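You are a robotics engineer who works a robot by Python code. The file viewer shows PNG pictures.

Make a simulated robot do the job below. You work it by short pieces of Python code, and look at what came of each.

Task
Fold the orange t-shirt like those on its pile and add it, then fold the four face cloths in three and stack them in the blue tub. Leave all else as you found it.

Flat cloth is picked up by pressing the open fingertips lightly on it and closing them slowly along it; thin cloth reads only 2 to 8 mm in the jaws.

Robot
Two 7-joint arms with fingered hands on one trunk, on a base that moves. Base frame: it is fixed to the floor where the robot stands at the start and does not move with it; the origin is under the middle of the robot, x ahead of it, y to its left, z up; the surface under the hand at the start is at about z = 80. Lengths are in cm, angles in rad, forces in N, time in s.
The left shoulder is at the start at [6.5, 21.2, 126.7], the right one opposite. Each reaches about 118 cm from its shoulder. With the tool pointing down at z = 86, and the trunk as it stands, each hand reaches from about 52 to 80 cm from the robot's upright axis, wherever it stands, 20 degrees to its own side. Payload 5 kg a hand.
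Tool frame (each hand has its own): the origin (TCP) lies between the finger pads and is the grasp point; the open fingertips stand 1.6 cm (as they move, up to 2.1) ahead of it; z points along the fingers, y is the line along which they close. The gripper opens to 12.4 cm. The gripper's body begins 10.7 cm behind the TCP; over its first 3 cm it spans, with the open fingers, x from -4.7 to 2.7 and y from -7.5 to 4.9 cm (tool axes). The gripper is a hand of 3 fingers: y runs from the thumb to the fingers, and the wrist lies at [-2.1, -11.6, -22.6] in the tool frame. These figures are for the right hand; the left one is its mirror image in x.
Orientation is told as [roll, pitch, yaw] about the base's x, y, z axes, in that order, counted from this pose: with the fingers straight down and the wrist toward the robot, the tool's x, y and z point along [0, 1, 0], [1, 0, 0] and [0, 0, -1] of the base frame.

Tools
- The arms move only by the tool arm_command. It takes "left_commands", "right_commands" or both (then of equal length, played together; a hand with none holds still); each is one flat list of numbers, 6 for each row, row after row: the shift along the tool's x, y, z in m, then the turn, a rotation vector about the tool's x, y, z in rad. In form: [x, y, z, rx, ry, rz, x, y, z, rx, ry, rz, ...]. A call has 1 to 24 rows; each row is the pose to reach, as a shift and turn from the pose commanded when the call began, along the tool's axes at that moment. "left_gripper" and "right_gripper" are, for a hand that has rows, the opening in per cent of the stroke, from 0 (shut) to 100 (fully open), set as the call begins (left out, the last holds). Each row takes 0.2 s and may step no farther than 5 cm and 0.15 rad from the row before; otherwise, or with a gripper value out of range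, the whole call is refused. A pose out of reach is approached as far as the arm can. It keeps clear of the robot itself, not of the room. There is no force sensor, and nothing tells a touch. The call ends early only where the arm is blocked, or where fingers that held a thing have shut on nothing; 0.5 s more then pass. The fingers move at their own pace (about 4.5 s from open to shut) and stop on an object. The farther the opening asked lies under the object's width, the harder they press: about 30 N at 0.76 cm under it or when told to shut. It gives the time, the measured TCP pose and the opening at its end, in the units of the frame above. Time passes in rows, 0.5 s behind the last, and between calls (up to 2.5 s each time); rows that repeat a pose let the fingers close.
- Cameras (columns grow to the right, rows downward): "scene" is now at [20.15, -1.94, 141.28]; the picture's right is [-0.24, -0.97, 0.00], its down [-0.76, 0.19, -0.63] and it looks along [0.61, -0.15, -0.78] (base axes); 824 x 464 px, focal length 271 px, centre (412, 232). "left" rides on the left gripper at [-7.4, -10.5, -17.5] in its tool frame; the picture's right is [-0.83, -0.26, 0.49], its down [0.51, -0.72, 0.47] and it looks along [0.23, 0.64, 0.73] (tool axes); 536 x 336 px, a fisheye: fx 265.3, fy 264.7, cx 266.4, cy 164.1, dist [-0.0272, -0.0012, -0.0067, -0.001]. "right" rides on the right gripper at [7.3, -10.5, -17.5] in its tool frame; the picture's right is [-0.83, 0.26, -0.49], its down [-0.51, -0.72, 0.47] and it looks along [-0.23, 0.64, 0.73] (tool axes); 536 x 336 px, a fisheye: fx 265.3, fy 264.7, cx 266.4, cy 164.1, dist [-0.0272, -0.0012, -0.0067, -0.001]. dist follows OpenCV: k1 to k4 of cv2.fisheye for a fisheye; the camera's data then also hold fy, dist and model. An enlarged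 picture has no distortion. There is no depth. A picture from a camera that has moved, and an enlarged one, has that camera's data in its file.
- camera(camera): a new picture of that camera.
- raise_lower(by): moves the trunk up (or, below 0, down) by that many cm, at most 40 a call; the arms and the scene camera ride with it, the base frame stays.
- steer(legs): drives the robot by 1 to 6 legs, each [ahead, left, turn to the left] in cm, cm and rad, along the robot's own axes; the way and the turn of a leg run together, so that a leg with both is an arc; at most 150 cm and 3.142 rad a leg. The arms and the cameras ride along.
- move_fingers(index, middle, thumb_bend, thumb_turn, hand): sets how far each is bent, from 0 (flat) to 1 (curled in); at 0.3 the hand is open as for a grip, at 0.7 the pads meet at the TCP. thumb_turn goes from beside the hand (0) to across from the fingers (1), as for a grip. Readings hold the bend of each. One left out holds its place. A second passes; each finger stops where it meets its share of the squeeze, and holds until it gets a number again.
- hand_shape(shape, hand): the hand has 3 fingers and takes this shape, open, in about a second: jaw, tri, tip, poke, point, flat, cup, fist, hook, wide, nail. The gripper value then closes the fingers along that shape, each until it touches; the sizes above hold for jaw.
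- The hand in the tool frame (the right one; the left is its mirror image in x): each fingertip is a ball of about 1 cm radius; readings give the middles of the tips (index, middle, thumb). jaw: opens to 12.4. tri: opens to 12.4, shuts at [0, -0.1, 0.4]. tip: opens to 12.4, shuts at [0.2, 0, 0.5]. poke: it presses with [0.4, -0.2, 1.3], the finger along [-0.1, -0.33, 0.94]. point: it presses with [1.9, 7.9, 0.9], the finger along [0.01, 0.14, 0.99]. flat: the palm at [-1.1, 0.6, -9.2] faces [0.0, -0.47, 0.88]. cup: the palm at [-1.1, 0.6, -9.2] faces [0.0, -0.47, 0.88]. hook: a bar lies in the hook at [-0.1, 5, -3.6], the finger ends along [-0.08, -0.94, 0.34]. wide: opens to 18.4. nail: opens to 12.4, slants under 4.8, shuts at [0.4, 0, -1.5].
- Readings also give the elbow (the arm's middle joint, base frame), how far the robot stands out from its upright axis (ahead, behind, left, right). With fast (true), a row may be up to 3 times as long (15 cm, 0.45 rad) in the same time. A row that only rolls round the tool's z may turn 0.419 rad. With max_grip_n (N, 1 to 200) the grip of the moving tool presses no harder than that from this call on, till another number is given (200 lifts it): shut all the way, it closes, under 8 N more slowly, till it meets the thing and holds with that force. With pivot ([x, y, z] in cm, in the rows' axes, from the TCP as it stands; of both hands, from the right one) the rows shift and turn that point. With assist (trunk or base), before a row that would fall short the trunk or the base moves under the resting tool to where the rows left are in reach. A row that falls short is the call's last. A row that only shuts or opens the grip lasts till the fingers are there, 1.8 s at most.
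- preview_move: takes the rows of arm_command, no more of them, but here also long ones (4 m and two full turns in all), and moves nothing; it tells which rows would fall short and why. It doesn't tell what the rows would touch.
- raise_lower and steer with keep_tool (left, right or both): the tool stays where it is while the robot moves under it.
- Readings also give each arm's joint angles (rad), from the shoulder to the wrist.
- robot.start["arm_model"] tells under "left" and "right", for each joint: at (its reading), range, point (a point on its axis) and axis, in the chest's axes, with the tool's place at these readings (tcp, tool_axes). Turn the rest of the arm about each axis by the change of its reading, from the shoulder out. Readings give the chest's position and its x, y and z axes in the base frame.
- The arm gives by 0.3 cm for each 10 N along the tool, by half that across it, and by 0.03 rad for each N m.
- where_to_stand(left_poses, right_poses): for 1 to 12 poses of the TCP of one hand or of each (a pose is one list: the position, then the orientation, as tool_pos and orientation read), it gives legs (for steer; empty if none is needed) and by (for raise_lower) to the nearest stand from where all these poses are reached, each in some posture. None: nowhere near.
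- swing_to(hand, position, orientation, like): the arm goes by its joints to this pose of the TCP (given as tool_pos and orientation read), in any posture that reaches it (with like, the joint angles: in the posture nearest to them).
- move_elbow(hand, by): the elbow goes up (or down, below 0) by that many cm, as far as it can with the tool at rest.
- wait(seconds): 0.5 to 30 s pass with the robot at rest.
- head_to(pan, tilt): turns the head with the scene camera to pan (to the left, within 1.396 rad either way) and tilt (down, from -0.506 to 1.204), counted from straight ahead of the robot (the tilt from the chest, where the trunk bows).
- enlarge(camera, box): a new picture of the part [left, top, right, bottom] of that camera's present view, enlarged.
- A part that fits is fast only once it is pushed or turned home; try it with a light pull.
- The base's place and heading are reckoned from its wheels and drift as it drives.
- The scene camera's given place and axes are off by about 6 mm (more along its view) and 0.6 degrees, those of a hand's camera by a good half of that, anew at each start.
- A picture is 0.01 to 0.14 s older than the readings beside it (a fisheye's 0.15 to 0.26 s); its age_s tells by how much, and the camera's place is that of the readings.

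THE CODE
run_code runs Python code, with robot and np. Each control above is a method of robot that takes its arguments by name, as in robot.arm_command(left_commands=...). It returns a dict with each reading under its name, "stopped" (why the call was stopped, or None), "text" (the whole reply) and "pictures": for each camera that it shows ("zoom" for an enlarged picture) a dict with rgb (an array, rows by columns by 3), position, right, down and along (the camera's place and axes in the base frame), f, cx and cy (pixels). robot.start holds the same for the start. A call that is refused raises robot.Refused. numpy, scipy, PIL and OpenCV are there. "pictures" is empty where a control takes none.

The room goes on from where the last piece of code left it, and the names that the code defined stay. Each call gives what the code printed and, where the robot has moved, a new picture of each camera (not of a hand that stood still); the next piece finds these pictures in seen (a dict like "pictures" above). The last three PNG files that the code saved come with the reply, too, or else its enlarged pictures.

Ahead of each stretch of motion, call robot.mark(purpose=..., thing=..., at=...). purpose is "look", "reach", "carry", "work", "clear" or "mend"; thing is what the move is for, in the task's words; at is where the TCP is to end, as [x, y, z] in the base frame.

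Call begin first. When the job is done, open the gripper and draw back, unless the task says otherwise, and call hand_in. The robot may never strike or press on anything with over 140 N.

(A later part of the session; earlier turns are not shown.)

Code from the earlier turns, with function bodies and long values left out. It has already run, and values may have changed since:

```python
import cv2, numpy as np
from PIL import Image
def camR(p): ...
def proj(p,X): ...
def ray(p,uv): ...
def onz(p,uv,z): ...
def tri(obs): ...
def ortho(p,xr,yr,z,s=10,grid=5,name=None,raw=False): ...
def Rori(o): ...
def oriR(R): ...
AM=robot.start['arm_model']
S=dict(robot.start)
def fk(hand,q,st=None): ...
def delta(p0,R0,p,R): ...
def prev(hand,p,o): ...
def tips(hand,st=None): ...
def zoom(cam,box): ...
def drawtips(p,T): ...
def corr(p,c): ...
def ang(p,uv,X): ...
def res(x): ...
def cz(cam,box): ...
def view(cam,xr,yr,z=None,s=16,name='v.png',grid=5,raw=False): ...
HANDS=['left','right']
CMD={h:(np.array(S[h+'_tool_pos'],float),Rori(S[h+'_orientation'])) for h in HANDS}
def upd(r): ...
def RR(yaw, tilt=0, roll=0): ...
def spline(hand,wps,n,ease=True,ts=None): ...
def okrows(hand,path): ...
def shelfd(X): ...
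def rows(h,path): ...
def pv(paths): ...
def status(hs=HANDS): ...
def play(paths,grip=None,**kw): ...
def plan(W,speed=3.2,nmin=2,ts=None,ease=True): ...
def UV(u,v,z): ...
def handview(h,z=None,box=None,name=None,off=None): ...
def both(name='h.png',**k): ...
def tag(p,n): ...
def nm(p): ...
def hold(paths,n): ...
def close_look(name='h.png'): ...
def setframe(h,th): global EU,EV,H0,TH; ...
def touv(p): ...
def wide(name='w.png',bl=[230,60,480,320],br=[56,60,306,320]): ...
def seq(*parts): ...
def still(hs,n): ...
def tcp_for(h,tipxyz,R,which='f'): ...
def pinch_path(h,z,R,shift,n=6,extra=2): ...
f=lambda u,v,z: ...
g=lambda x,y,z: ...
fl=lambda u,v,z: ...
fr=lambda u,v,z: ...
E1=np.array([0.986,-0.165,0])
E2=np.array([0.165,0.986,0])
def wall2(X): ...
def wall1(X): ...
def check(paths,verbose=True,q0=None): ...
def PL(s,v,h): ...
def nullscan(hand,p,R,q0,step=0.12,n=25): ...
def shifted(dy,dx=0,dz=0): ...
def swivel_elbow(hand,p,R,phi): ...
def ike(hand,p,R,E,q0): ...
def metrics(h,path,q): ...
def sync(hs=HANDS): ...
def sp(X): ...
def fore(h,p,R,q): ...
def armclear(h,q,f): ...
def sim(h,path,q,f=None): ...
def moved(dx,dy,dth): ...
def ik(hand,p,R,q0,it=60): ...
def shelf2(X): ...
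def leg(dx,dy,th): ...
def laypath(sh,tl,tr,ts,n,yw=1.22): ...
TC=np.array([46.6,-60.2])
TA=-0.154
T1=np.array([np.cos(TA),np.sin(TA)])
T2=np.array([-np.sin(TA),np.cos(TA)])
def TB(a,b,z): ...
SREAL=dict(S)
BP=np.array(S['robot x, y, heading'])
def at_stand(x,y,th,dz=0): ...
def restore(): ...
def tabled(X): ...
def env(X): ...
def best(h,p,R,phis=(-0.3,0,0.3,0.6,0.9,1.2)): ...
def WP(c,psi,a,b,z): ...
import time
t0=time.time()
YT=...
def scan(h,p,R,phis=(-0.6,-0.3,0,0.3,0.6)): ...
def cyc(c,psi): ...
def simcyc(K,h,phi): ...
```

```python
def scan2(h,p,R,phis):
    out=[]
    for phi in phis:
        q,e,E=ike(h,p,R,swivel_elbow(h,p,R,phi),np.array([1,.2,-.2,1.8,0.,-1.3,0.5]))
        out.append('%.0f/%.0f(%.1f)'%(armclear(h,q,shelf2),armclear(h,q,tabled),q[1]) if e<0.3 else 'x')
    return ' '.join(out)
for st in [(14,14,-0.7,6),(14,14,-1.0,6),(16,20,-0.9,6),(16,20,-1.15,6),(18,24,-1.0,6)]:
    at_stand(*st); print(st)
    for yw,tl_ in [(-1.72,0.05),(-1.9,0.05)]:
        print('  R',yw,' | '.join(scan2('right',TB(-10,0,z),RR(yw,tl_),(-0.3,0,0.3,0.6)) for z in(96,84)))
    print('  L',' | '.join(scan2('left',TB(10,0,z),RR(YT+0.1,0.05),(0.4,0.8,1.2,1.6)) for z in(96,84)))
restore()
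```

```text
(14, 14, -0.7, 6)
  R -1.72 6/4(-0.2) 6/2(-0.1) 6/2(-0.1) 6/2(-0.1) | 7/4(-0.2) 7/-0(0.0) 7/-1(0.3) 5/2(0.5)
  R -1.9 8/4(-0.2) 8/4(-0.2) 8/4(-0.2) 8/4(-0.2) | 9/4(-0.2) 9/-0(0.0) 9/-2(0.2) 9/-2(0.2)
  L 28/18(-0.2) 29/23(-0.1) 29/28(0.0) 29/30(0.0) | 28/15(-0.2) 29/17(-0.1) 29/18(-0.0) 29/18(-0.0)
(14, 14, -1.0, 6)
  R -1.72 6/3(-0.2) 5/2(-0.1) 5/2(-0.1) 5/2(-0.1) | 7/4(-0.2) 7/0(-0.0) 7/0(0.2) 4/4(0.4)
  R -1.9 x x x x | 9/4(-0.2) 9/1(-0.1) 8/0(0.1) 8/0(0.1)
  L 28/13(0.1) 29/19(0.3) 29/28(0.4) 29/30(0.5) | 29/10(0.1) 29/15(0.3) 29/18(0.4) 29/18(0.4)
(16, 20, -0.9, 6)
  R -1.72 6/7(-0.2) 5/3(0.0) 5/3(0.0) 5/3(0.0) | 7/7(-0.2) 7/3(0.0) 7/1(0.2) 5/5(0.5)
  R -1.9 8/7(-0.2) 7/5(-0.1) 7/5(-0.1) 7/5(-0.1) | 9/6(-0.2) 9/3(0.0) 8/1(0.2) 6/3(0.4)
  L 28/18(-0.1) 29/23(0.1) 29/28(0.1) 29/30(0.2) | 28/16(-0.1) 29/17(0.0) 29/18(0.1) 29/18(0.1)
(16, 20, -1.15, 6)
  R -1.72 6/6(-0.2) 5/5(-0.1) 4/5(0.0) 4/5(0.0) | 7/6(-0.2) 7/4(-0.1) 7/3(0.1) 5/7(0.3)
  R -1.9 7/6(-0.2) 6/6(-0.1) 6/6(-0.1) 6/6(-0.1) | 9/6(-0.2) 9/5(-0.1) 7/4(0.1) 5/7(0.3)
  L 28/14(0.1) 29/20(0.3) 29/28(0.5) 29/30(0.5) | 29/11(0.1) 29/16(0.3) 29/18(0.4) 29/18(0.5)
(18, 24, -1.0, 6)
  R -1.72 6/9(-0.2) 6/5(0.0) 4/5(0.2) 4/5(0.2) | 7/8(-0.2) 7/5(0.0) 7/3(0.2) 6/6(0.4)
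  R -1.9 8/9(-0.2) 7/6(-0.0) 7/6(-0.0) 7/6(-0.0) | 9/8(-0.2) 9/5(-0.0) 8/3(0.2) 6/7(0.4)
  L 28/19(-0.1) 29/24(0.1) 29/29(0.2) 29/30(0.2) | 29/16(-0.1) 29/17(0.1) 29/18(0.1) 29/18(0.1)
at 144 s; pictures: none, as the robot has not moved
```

```python
robot.mark(purpose='reach',thing='face cloths',at=[65,1,102])
r=robot.move_elbow(hand='right',by=-21); upd(r); print(r['stopped'],S['right_elbow'],S['right_joint angles'])
r=robot.move_elbow(hand='left',by=-22); upd(r); print(r['stopped'],S['left_elbow'],S['left_joint angles'])
r=robot.raise_lower(by=6); upd(r); print(r['stopped'],S['chest position'],S['chest axes'],S['left_tool_pos'],S['right_tool_pos'])
BP=np.array(S['robot x, y, heading']); CH0=list(S['chest position']); AX0=np.array(S['chest axes']); SREAL=dict(S)
at_stand(6,16,-0.35); print([(armclear(h,S[h+'_joint angles'],env),fk(h,S[h+'_joint angles'])[0],fk(h,S[h+'_joint angles'])[2][3]) for h in HANDS]); restore()
```

```text
None [21.6, -8.4, 92.4] [1.103, 0.206, -0.269, 1.651, 0.744, -1.553, -0.368]
None [51.21, 65.11, 95.49] [1.002, 0.663, -0.723, 2.353, 0.459, -1.548, 0.742]
None [3.41, 35.33, 134.16] [[0.8468, -0.4529, -0.2788], [0.4716, 0.8818, 0.0001], [0.2458, -0.1316, 0.9603]] [57.96, 14.12, 101.75] [69.94, -7.9, 101.58]
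[(np.float64(10.688323880718709), array([ 64.94,   1.61, 101.79]), array([45.69, 47.96, 97.58])), (np.float64(13.97580280330466), array([ 79.8 , -18.59, 101.55]), array([ 29.55, -29.86, 102.48]))]
at 150 s; pictures: scene, right, left
```

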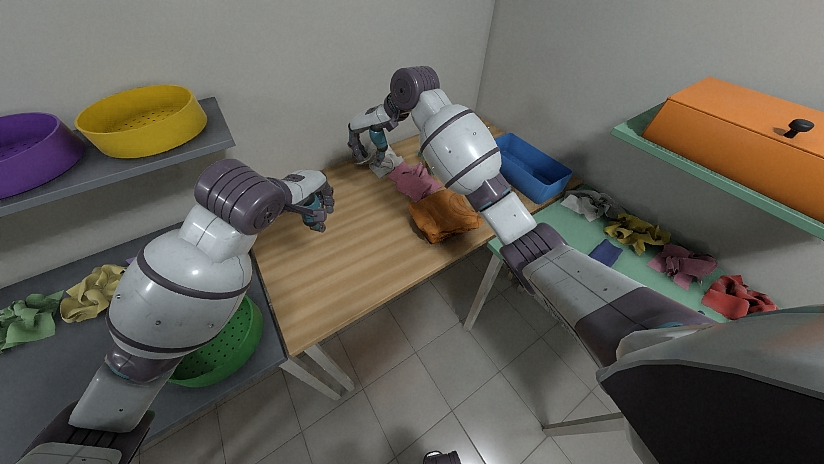

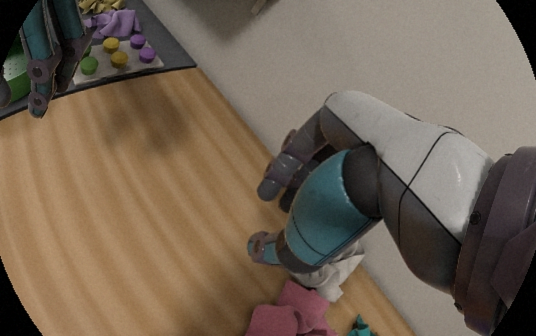

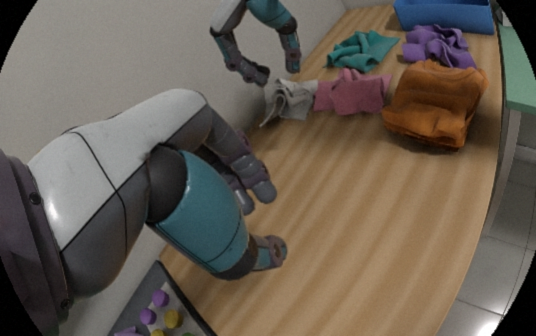

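```python
def goto(x,y,th):
    b=S['robot x, y, heading']; r=robot.steer(legs=[leg(x-b[0],y-b[1],th-b[2])]); upd(r); sync(); print(r['stopped'],S['robot x, y, heading'])
    return r
goto(8,16,-0.35)
r=robot.head_to(pan=-0.12,tilt=0.894); upd(r); sync(); status()
im,q=view('scene',(36,104),(-75,36),z=80.2,s=10,name='v1.png')
view('scene',(56,100),(-56,-10),z=80.8,s=20,grid=2,name='v2.png');
```

```text
None [7.79, 15.74, -0.351]
left pos [66.89, 1.62, 102.06] lag [0. 0. 0.] rot [0. 0. 0.] open 2.99 elbow [47.58, 47.99, 97.7] q [ 0.76  0.53 -0.58  2.29  0.41 -1.57  0.57]
   tips [[-0.81, 2.39, 0.5], [1.46, 2.49, 0.48], [-0.03, -2.61, 0.41]] z [101.92 101.96 101.26] bend [0.6, 0.6, 0.6, 1.0]
right pos [81.79, -18.46, 101.99] lag [0. 0. 0.] rot [0. 0. 0.] open 3.07 elbow [31.5, -29.81, 102.69] q [ 1.04  0.32 -0.43  1.56  0.86 -1.42 -0.31]
   tips [[0.84, 2.36, 0.54], [-1.6, 2.42, 0.47], [-0.01, -2.65, 0.42]] z [101.68 101.76 101.31] bend [0.61, 0.61, 0.6, 1.0]
at 153 s; pictures: scene, right, left, v1.png, v2.png
```

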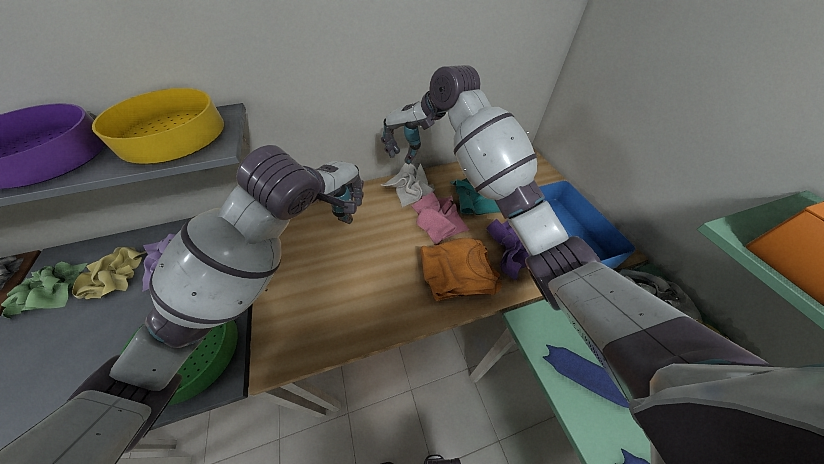

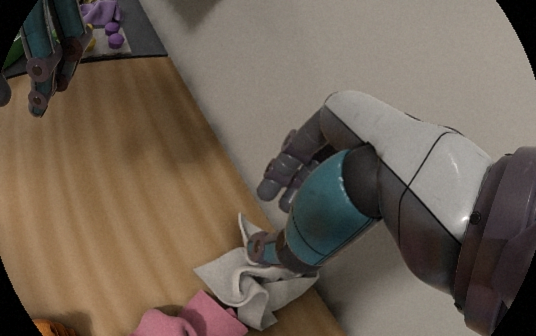

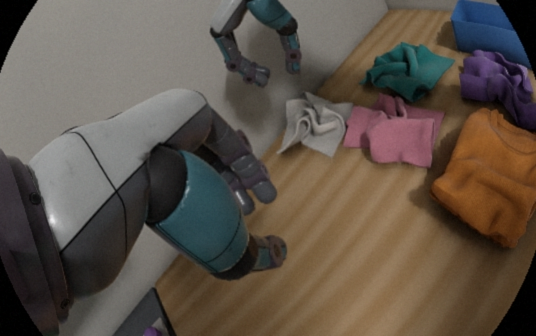

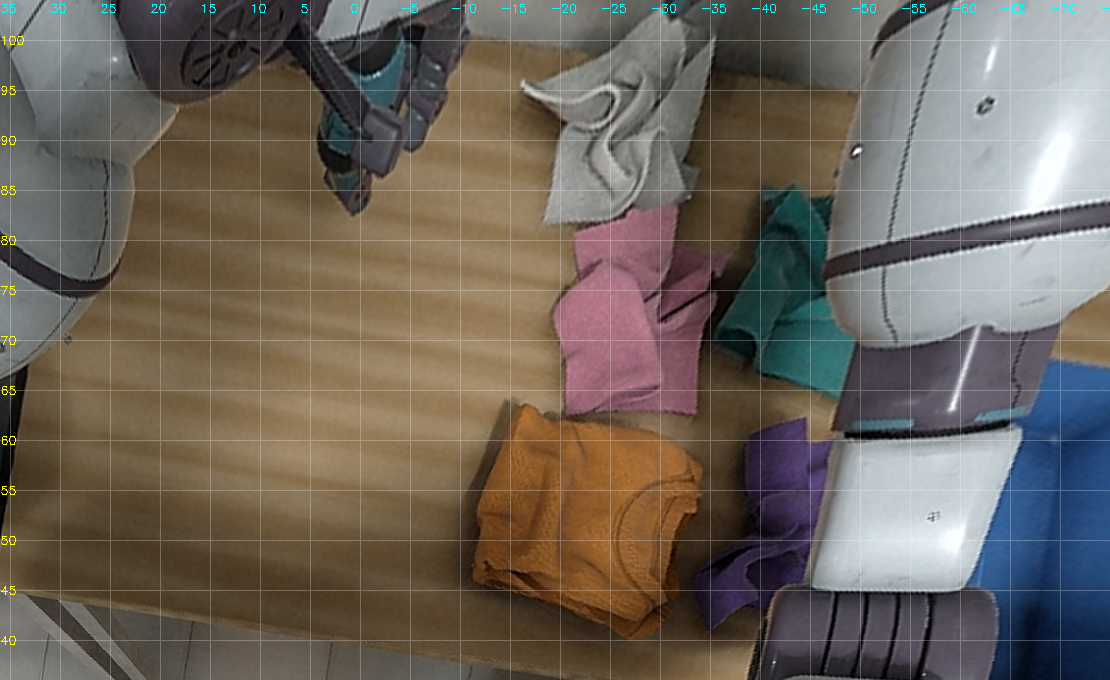

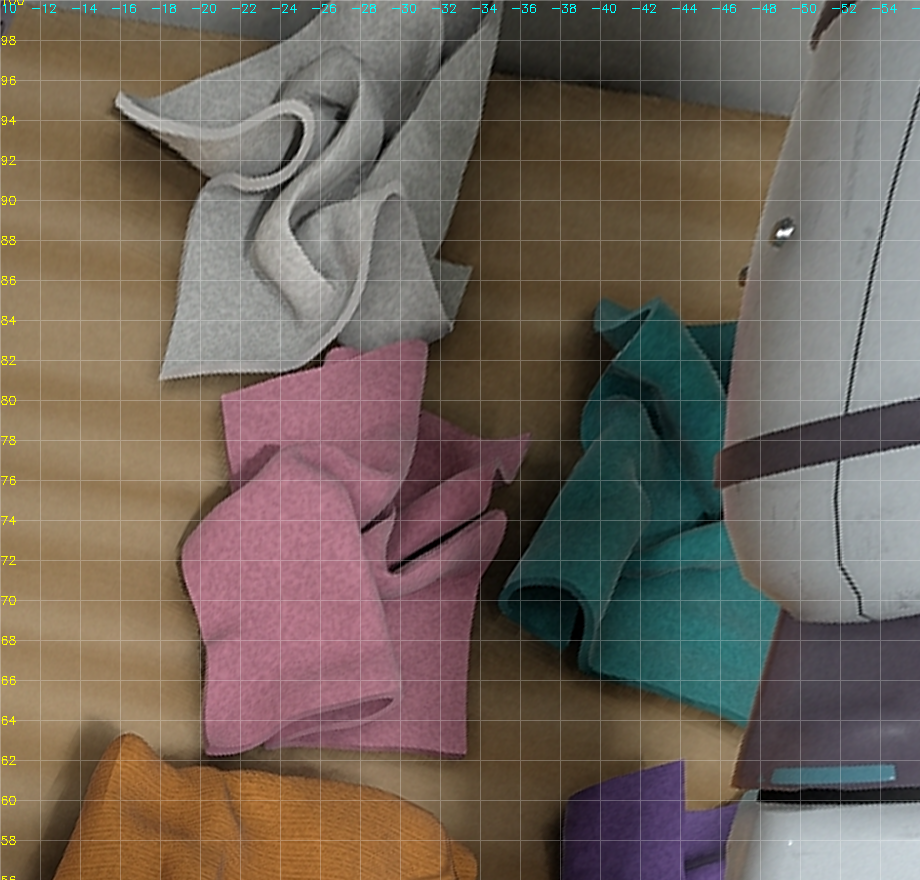

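```python
def check(paths,verbose=True,q0=None):
    out={};Q={};worst=99
    for h,path in paths.items():
        q=np.array(q0[h] if q0 else S[h+'_joint angles']); Wl=[];me=0;c={'shL':99,'shR':99,'tab':99,'wall':99}
        for p,R in path:
            q,e=ik(h,p,R,q); me=max(me,e); pp_,Rr,P,A=fk(h,q); ball=P[3]+(P[5]-P[3])*0.66
            hand=[(p+R@np.array([0,1,-9]),5),(p+R@np.array([0,0,-2]),3.5),(P[6],5)]
            c['shL']=min([c['shL'],armclear(h,q,shelfd)]+[shelfd(X)-r_ for X,r_ in hand]); c['shR']=min([c['shR'],armclear(h,q,shelf2)]+[shelf2(X)-r_ for X,r_ in hand])
            c['tab']=min(c['tab'],armclear(h,q,tabled)); c['wall']=min([c['wall'],armclear(h,q,wall1),armclear(h,q,wall2)]+[f(X)-r_ for X,r_ in hand for f in(wall1,wall2)])
            Wl.append((P[3],P[5],ball,P[6],p+R@np.array([7.4*(1 if h=='right' else -1),-10.5,-17.5]),p+R@np.array([0,0,-10])))
        out[h]=Wl;Q[h]=q;worst=min(worst,*c.values())
        if verbose: print(h,'err %.3f'%me,' '.join('%s %.1f'%kv for kv in c.items()),'q',q,'elbow',P[3])
    if len(out)==2 and verbose:
        rad=[6.5,5.5,8,5,3,4]
        print('arm gap',min(np.linalg.norm(a[i]-b[j])-rad[i]-rad[j] for a,b in zip(out['left'],out['right']) for i in range(6) for j in range(6)).round(1))
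    return worst
def shelfd(X):
    d=X-np.array([83,19.5,0]); a=np.linalg.norm([max(0,-d@E1),max(0,-d@E2),max(0,111-X[2],X[2]-114)])
    b=np.hypot(max(0,np.linalg.norm(X[:2]-[96,36])-13),max(0,114-X[2],X[2]-123))
    return min(a,b)
def go(W,grip=None,nmin=2,ts=None,speed=3.2,pre=0,post=0,minclear=2.0,ease=True):
    pp=plan(W,nmin=nmin,ts=ts,speed=speed,ease=ease)
    if pre: pp=seq(still(list(W),pre),pp)
    if post: pp=hold(pp,post)
    w=check(pp); t=pv(pp)
    if 'every row' not in t or w<minclear: print(t,w); raise RuntimeError('not run')
    return play(pp,grip=grip)
def dirv(y): return np.array([np.cos(y),np.sin(y)])
G1=np.array([81.2,-18.2]); yg=-0.68; pG=G1+dirv(yg)*3.1
robot.mark(purpose='reach',thing='grey face cloth',at=list(np.r_[pG,81.4]))
go({'left':[(np.r_[pG+[-3,5],91],RR(yg,0.03)),(np.r_[pG,84.5],RR(yg,-0.025))],'right':[([76,-34,102],RR(0.1,0.1)),([72,-40,101],RR(-0.1,0.1))]},ts=[2,3],nmin=11)
status(); a,q=handview('left',z=80.2); Image.fromarray(a).save('h.png')
```

```text
left err 0.001 shL 13.6 shR 57.6 tab 10.7 wall 9.0 q [ 1.04  0.12 -0.77  1.28  0.36 -1.2   0.39] elbow [ 52.82  25.42 100.93]
right err 0.001 shL 33.9 shR 7.5 tab 12.2 wall 12.1 q [ 0.85  0.54 -0.21  1.72  0.66 -1.4   0.04] elbow [ 19.63 -36.62 100.66]
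arm gap 11.1
left pos [83.61, -20.11, 84.44] lag [-0.    0.04 -0.06] rot [-0.   0.3  0.1] open 2.99 elbow [52.7, 25.31, 100.91] q [ 1.04  0.12 -0.77  1.28  0.36 -1.2   0.38]
   tips [[-0.81, 2.39, 0.5], [1.46, 2.49, 0.48], [-0.03, -2.61, 0.41]] z [83.88 83.9  84.1 ] bend [0.6, 0.6, 0.6, 1.0]
right pos [71.98, -40.03, 101.01] lag [-0.02 -0.03  0.01] rot [ 0.   0.  -0.2] open 3.07 elbow [19.52, -36.8, 100.78] q [ 0.85  0.55 -0.21  1.72  0.66 -1.39  0.05]
   tips [[0.84, 2.36, 0.54], [-1.6, 2.42, 0.47], [-0.01, -2.65, 0.42]] z [100.71 100.78 100.33] bend [0.61, 0.61, 0.6, 1.0]
at 156 s; pictures: scene, right, left, h.png
```

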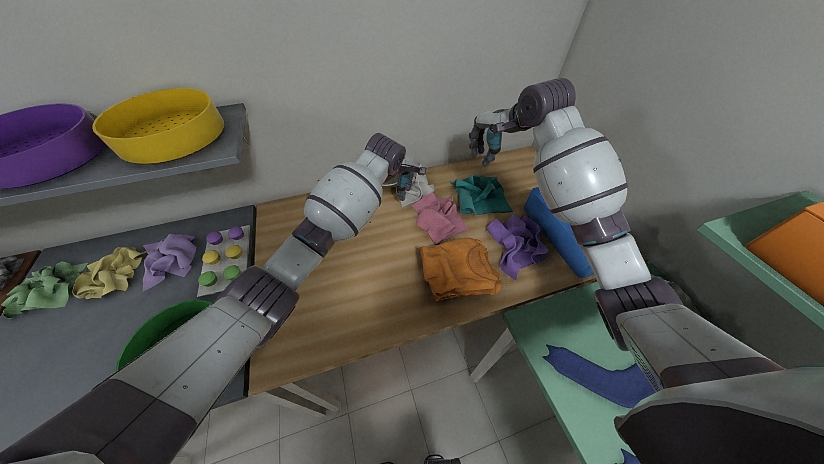

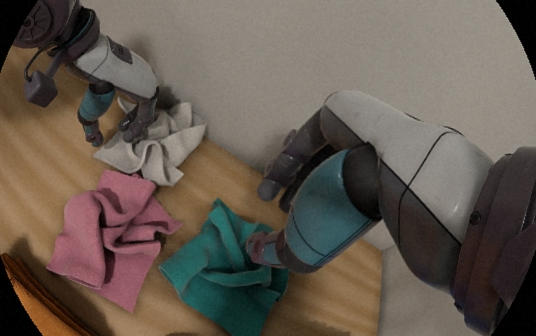

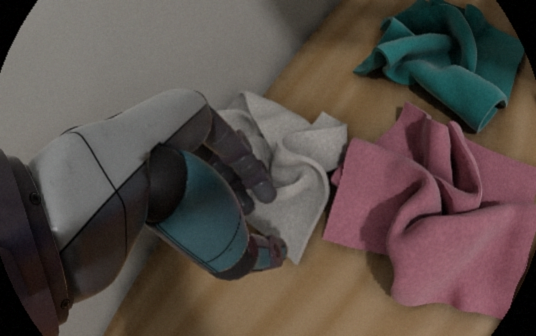

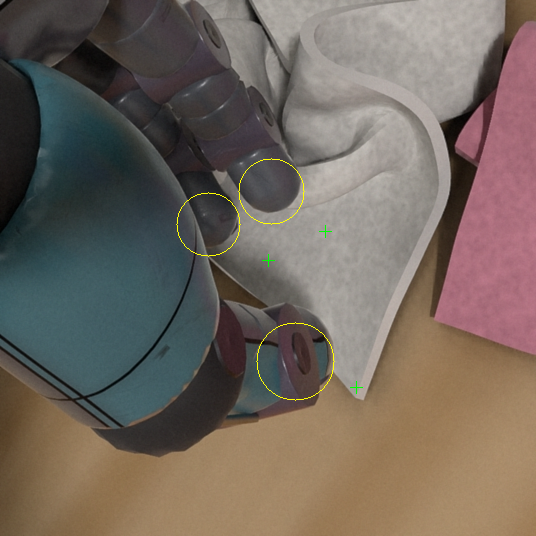

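```python
def short(hs):
    for h in hs: print(h,np.array(S[h+'_tool_pos']),'lag %.2f'%(S[h+'_tool_pos'][2]-CMD[h][0][2]),'open',S[h+'_opening'],'tips y',[t[1] for t in S[h+'_fingertips']],'z',tips(h)[:,2],'elbow',S[h+'_elbow'])
def pinch(G,press=0.25,shift=None,n=6):
    # G: hand -> (xyz,R). go down, trim the press from the lag, close
    r=play(plan({h:[g] for h,g in G.items()},nmin=4)); short(G)
    pp={}
    for h,(p,R) in G.items():
        lag=S[h+'_tool_pos'][2]-CMD[h][0][2]; z=p[2]+(lag-press if lag>0.1 else -0.35)
        pp[h]=pinch_path(h,z,R,np.zeros(2) if shift is None else shift[h],n=n,extra=1)
    r=play(pp,grip={h:0 for h in G}); short(G)
pG=pG+dirv(yg)*0.3
pinch({'left':(np.r_[pG,81.35],RR(yg,-0.025))})
robot.mark(purpose='carry',thing='grey face cloth',at=[66,15,88])
go({'left':[(np.r_[pG+[-0.5,1.5],86],RR(yg,0.05))]},nmin=4); short(['left'])
Image.fromarray(np.hstack([cz('left',[200,150,360,300])['rgb'],cz('right',[50,80,210,200])['rgb']])).save('h.png')
```

```text
left [ 83.92 -20.32  81.84] lag 0.49 open 3.07 tips y [2.3, 2.49, -2.61] z [81.43 81.33 81.47] elbow [51.99, 25.01, 100.29]
left [ 83.96 -20.37  81.89] lag 0.30 open 0.0 tips y [0.67, 0.14, -0.8] z [81.25 81.41 81.52] elbow [52.1, 24.88, 100.4]
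left err 0.000 shL 15.5 shR 57.7 tab 12.6 wall 9.0 q [ 1.    0.16 -0.75  1.38  0.33 -1.18  0.4 ] elbow [51.99 27.86 99.64]
left [ 83.42 -18.77  86.03] lag 0.03 open 0.0 tips y [0.58, 0.54, -0.69] z [85.59 85.55 85.66] elbow [52.2, 28.0, 99.69]
at 161 s; pictures: scene, left, h.png
```

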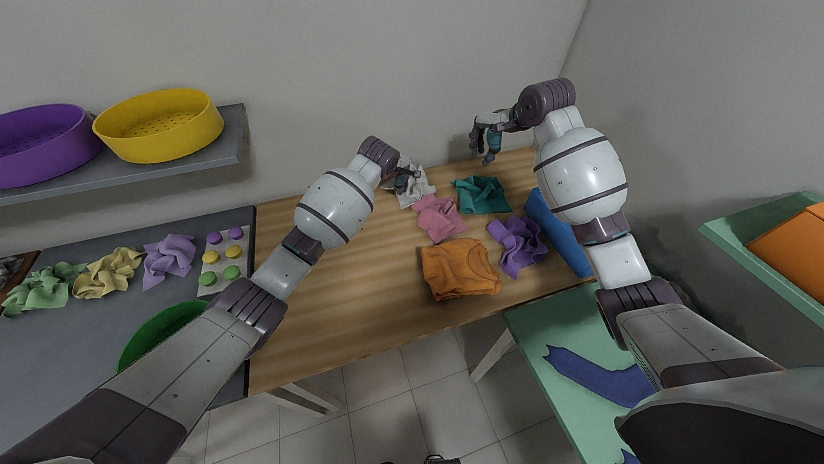

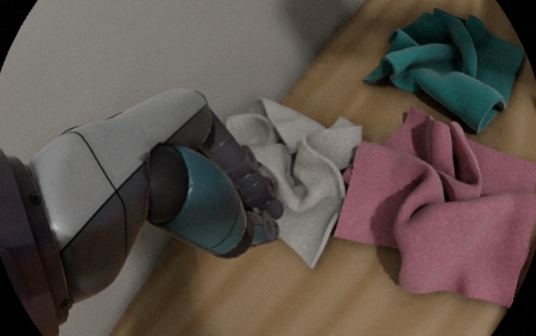

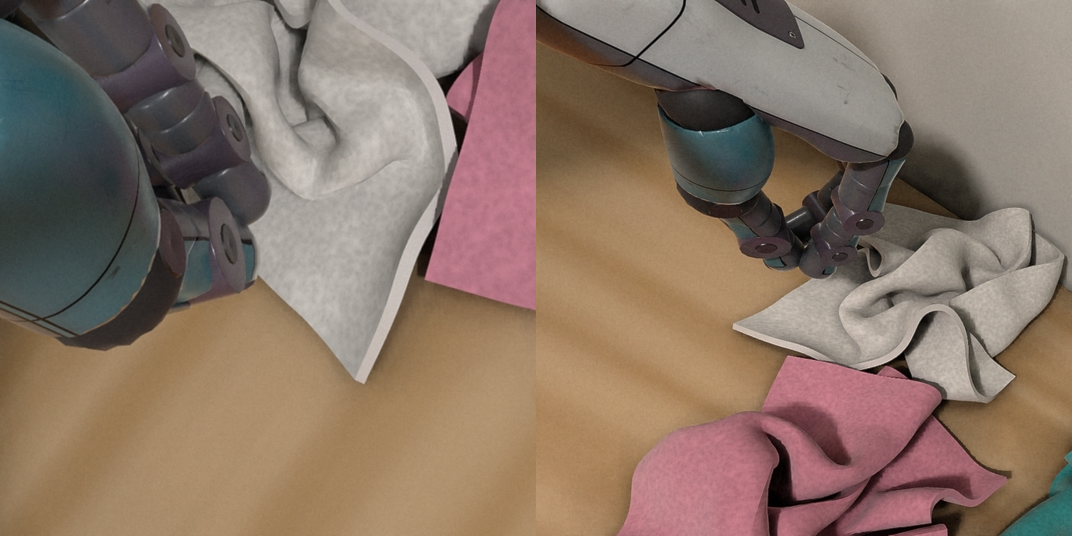

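```python
q=cz('left',[215,130,380,290]); ortho(q,(74,94),(-32,-10),80.3,s=35,grid=2,name='v2.png')
q2=cz('right',[50,80,210,200]); print(tri([(cz('left',[200,150,360,300]),(361,380)),(q2,(734-536,326))]))
```

```text
(array([ 80.41, -17.56,  80.74]), [0.14, 0.14])
at 161 s; pictures: v2.png
```

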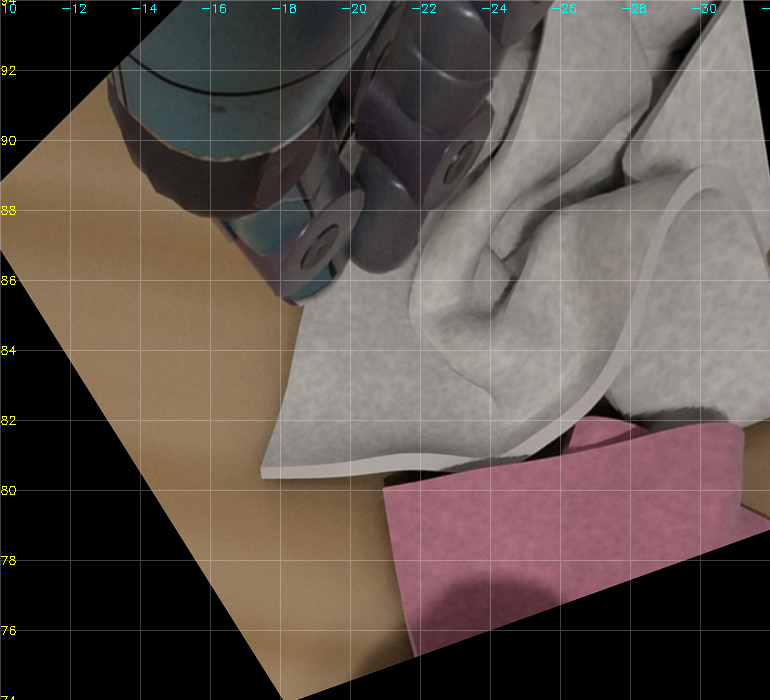

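```python
yg=-0.5; pG=np.array([83.6,-19.45])
robot.mark(purpose='mend',thing='grey face cloth',at=list(np.r_[pG,81.4]))
go({'left':[(np.r_[pG,84.5],RR(yg,0.03))]},grip={'left':27},nmin=6); print(S['left_fingertips'])
play(plan({'left':[(np.r_[pG,81.45],RR(yg,0.03))]},nmin=4)); status(['left'])
Image.fromarray(np.hstack([cz('left',[200,150,360,300])['rgb'],cz('right',[60,100,170,190])['rgb']])).save('h.png')
```

```text
left err 0.001 shL 15.7 shR 55.5 tab 12.2 wall 9.5 q [ 0.99  0.11 -0.75  1.34  0.19 -1.24  0.58] elbow [51.09 25.55 99.22]
[[-0.87, 2.63, 0.43], [1.54, 2.6, 0.49], [-0.02, -2.82, 0.47]]
left pos [83.69, -19.45, 81.81] lag [0.09 0.   0.36] rot [-0.5  0.2 -0.1] open 3.22 elbow [50.3, 25.39, 98.61] q [ 0.97  0.1  -0.75  1.3   0.16 -1.18  0.58]
   tips [[-0.87, 2.63, 0.43], [1.54, 2.6, 0.49], [-0.02, -2.82, 0.47]] z [81.47 81.41 81.24] bend [0.6, 0.6, 0.6, 1.0]
at 164 s; pictures: scene, left, h.png
```

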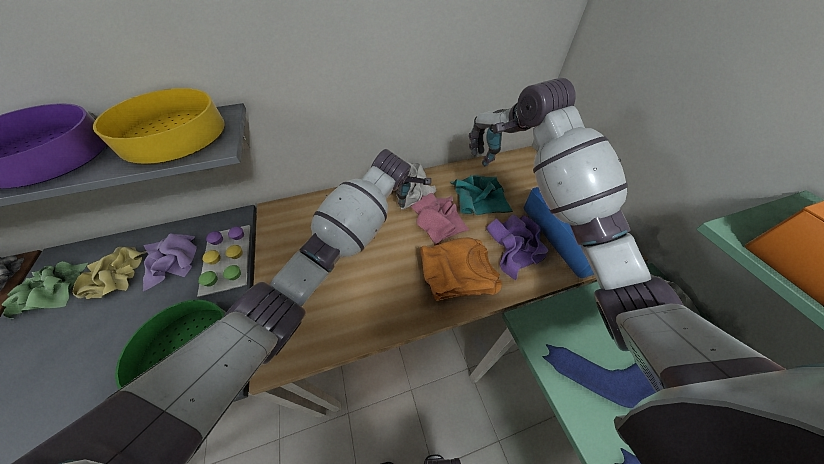

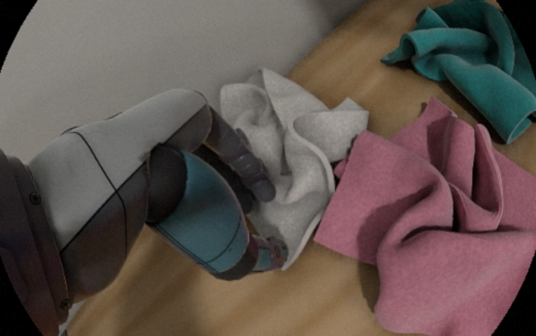

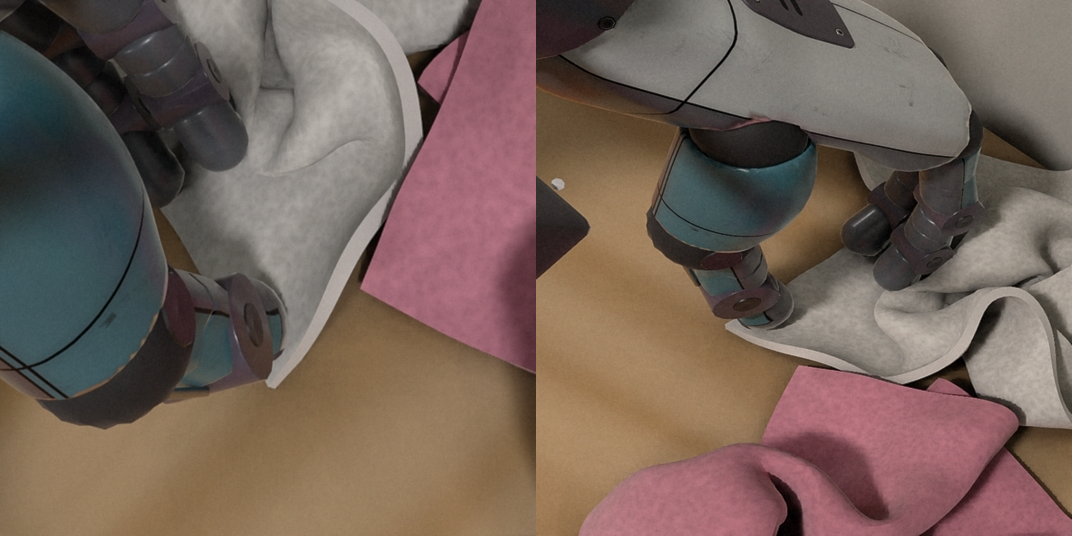

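```python
play({'left':pinch_path('left',81.35,RR(yg,0.0),np.zeros(2),n=7,extra=1)},grip={'left':0}); short(['left'])
A1=np.hstack([cz('left',[200,150,360,300])['rgb'],cz('right',[60,100,170,190])['rgb']])
robot.mark(purpose='carry',thing='grey face cloth',at=[66,15,88])
go({'left':[(np.r_[pG+[-0.5,1.5],86],RR(yg,0.05))]},nmin=4); short(['left'])
Image.fromarray(np.vstack([A1,np.hstack([cz('left',[200,150,360,300])['rgb'],cz('right',[50,80,210,200])['rgb']])])).save('h.png')
```

```text
left [ 83.74 -19.52  81.75] lag 0.40 open 0.03 tips y [1.6, 0.69, -0.26] z [81.39 81.11 81.55] elbow [50.51, 25.0, 98.81]
left err 0.000 shL 17.3 shR 55.8 tab 11.6 wall 9.4 q [ 0.97  0.14 -0.74  1.42  0.18 -1.26  0.58] elbow [50.8  27.2  98.59]
left [ 83.14 -17.93  85.95] lag -0.05 open 0.03 tips y [1.69, 0.72, -0.21] z [85.58 85.33 85.76] elbow [51.0, 27.4, 98.68]
at 168 s; pictures: scene, left, h.png
```

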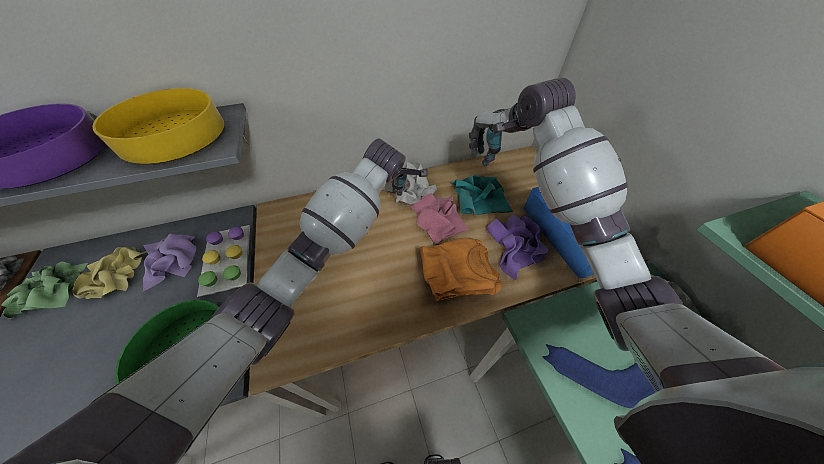

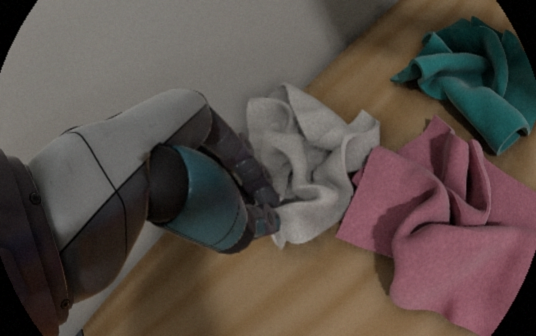

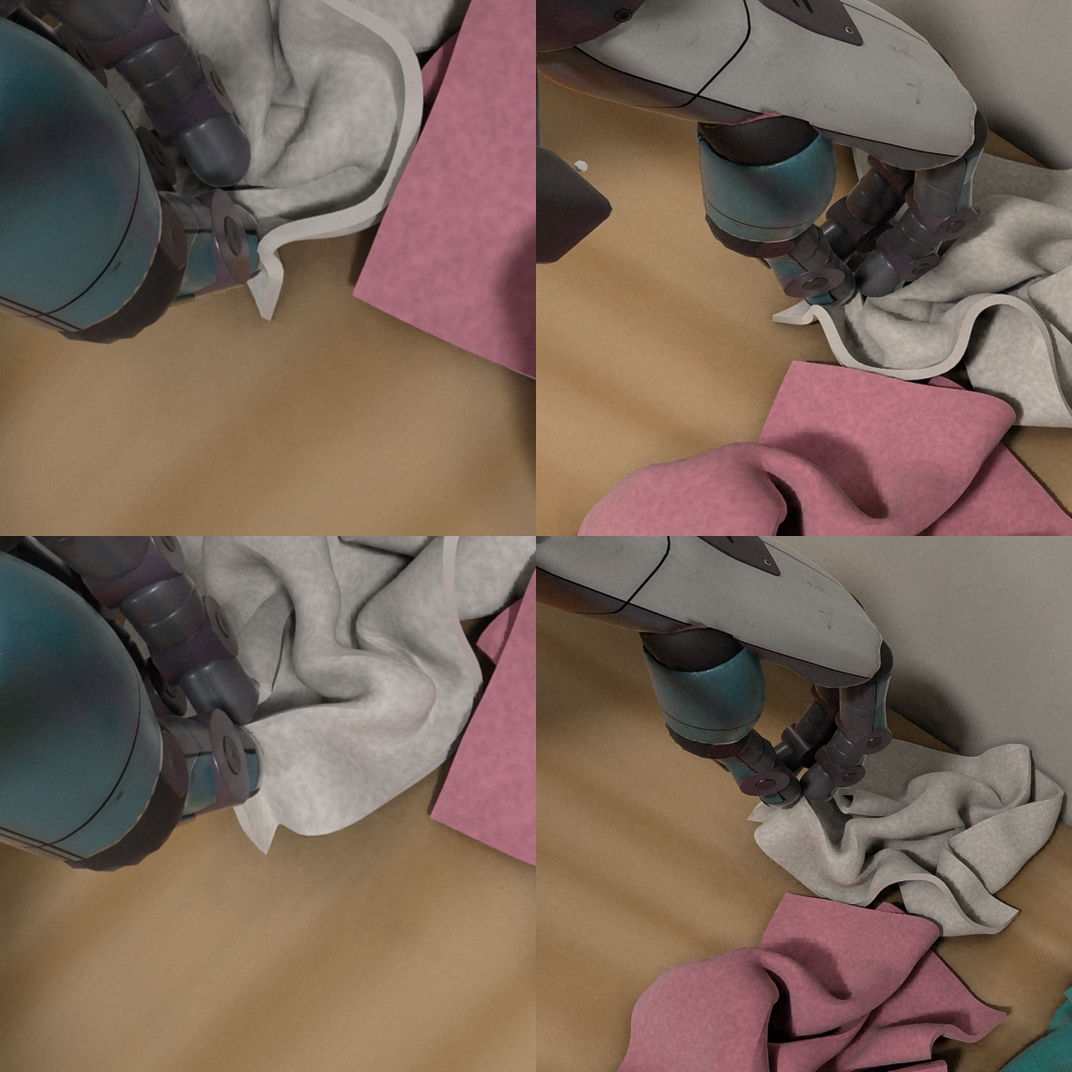

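```python
go({'left':[([83,-12,96],RR(-0.55,0.1)),([79,-2,102],RR(-0.6,0.15)),([71,8,97],RR(-0.65,0.15)),([62,16,87],RR(-0.7,0.15))],
    'right':[([72,-38,101],RR(-0.1,0.1)),([72,-34,101],RR(0,0.1)),([70,-27,100],RR(0.1,0.1)),([68,-18,98],RR(0.2,0.1))]},ts=[1,2,3,4.2],nmin=20,grip={'right':28})
short(HANDS)
view('scene',(52,100),(-24,28),z=80.5,s=18,grid=2,name='v1.png')
wide(bl=[200,30,480,290],br=[30,40,300,310])
```

```text
left err 0.001 shL 11.2 shR 56.1 tab 11.5 wall 10.5 q [ 0.23  0.83 -0.4   2.34  0.38 -1.08  0.51] elbow [ 32.27  66.17 100.34]
right err 0.001 shL 35.5 shR 7.3 tab 7.3 wall 18.1 q [ 0.73  0.45 -0.38  2.01  0.64 -1.45  0.07] elbow [ 18.29 -31.23  95.83]
arm gap 13.3
left [61.99 16.   86.95] lag -0.05 open 0.03 tips y [1.69, 0.72, -0.21] z [86.75 86.49 86.74] elbow [32.22, 66.11, 100.3]
right [ 67.99 -18.02  97.97] lag -0.03 open 3.45 tips y [2.67, 2.72, -2.79] z [97.67 97.82 97.24] elbow [18.2, -31.1, 95.81]
at 172 s; pictures: scene, right, left, v1.png, w.png
```

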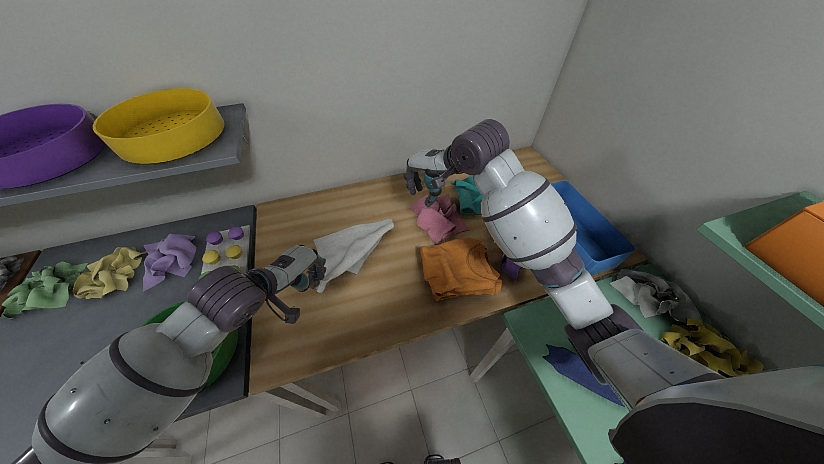

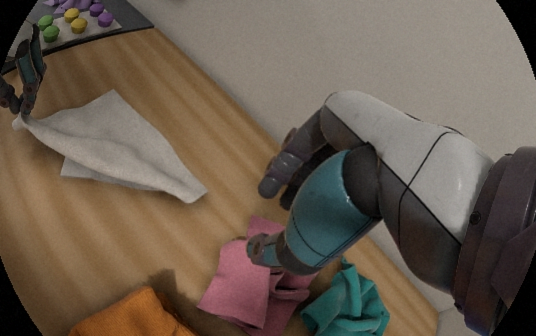

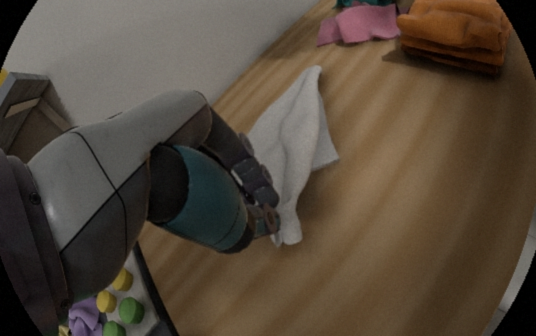

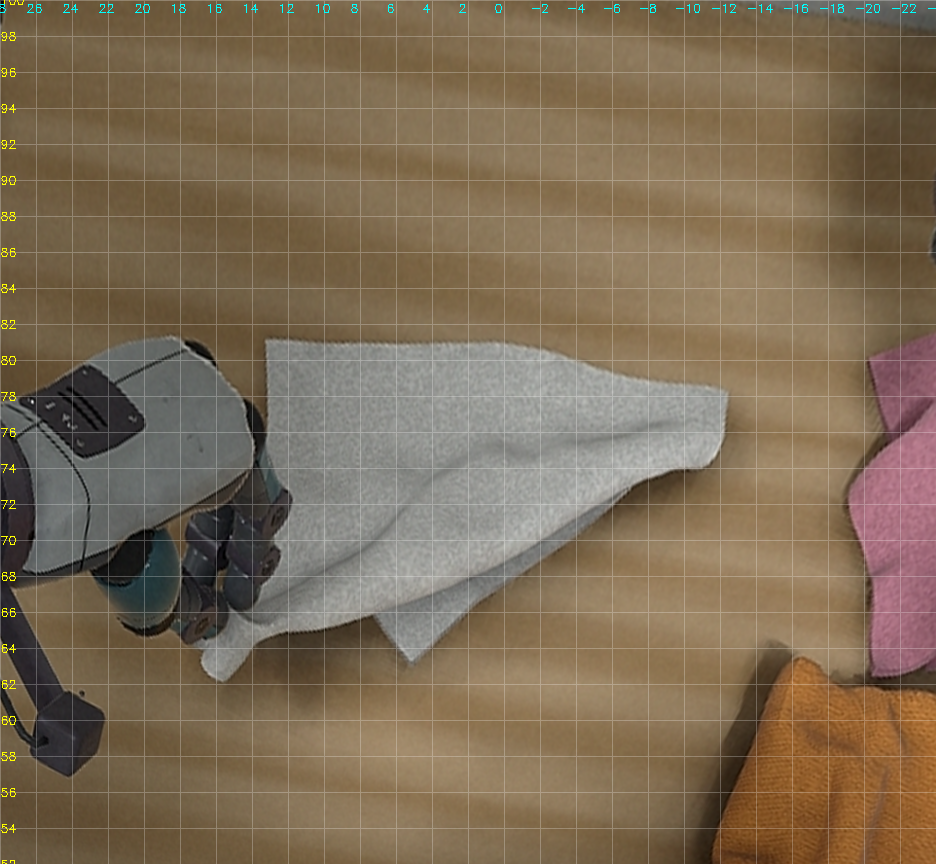

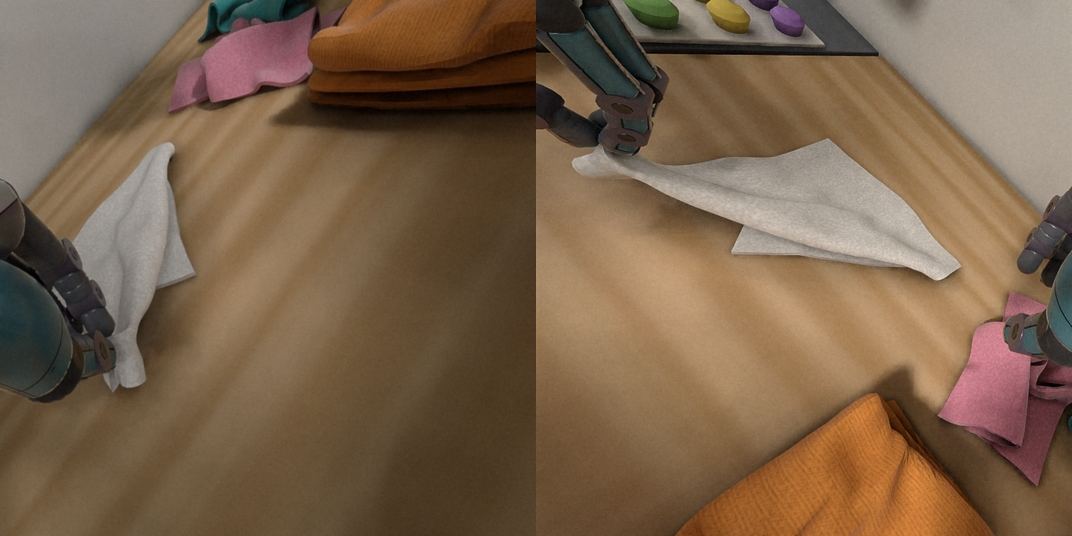

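```python
robot.mark(purpose='reach',thing='grey face cloth',at=[66,4.5,81.8])
go({'left':[([66,18,89],RR(-0.8,0.12)),([72,19.5,87],RR(-0.9,0.1))],'right':[([66,-6,93],RR(0.2,0.05)),([65,1.5,88],RR(0.2,0.0))]},ts=[1,2],nmin=10)
short(HANDS)
view('scene',(52,90),(-18,24),z=80.3,s=20,grid=2,name='v1.png')
q=cz('right',[130,130,330,320]); ortho(q,(56,78),(-6,16),80.3,s=35,grid=2,name='v2.png'); Image.fromarray(q['rgb']).save('h.png')
```

```text
left err 0.001 shL 13.1 shR 71.5 tab 17.7 wall 28.0 q [ 0.45  0.97 -0.45  2.08  0.83 -0.93  0.15] elbow [ 39.58  67.77 106.17]
right err 0.001 shL 23.3 shR 15.8 tab 2.0 wall 26.2 q [ 0.63  0.24 -0.67  2.02  0.29 -1.49  0.26] elbow [ 18.64 -20.36  90.49]
arm gap 11.9
left [71.96 19.5  86.89] lag -0.11 open 0.03 tips y [1.69, 0.72, -0.21] z [86.6  86.39 86.69] elbow [39.49, 67.79, 106.0]
right [64.97  1.5  87.98] lag -0.02 open 3.45 tips y [2.67, 2.72, -2.79] z [87.42 87.55 87.52] elbow [18.49, -20.11, 90.2]
at 175 s; pictures: scene, right, left, v1.png, v2.png, h.png
```

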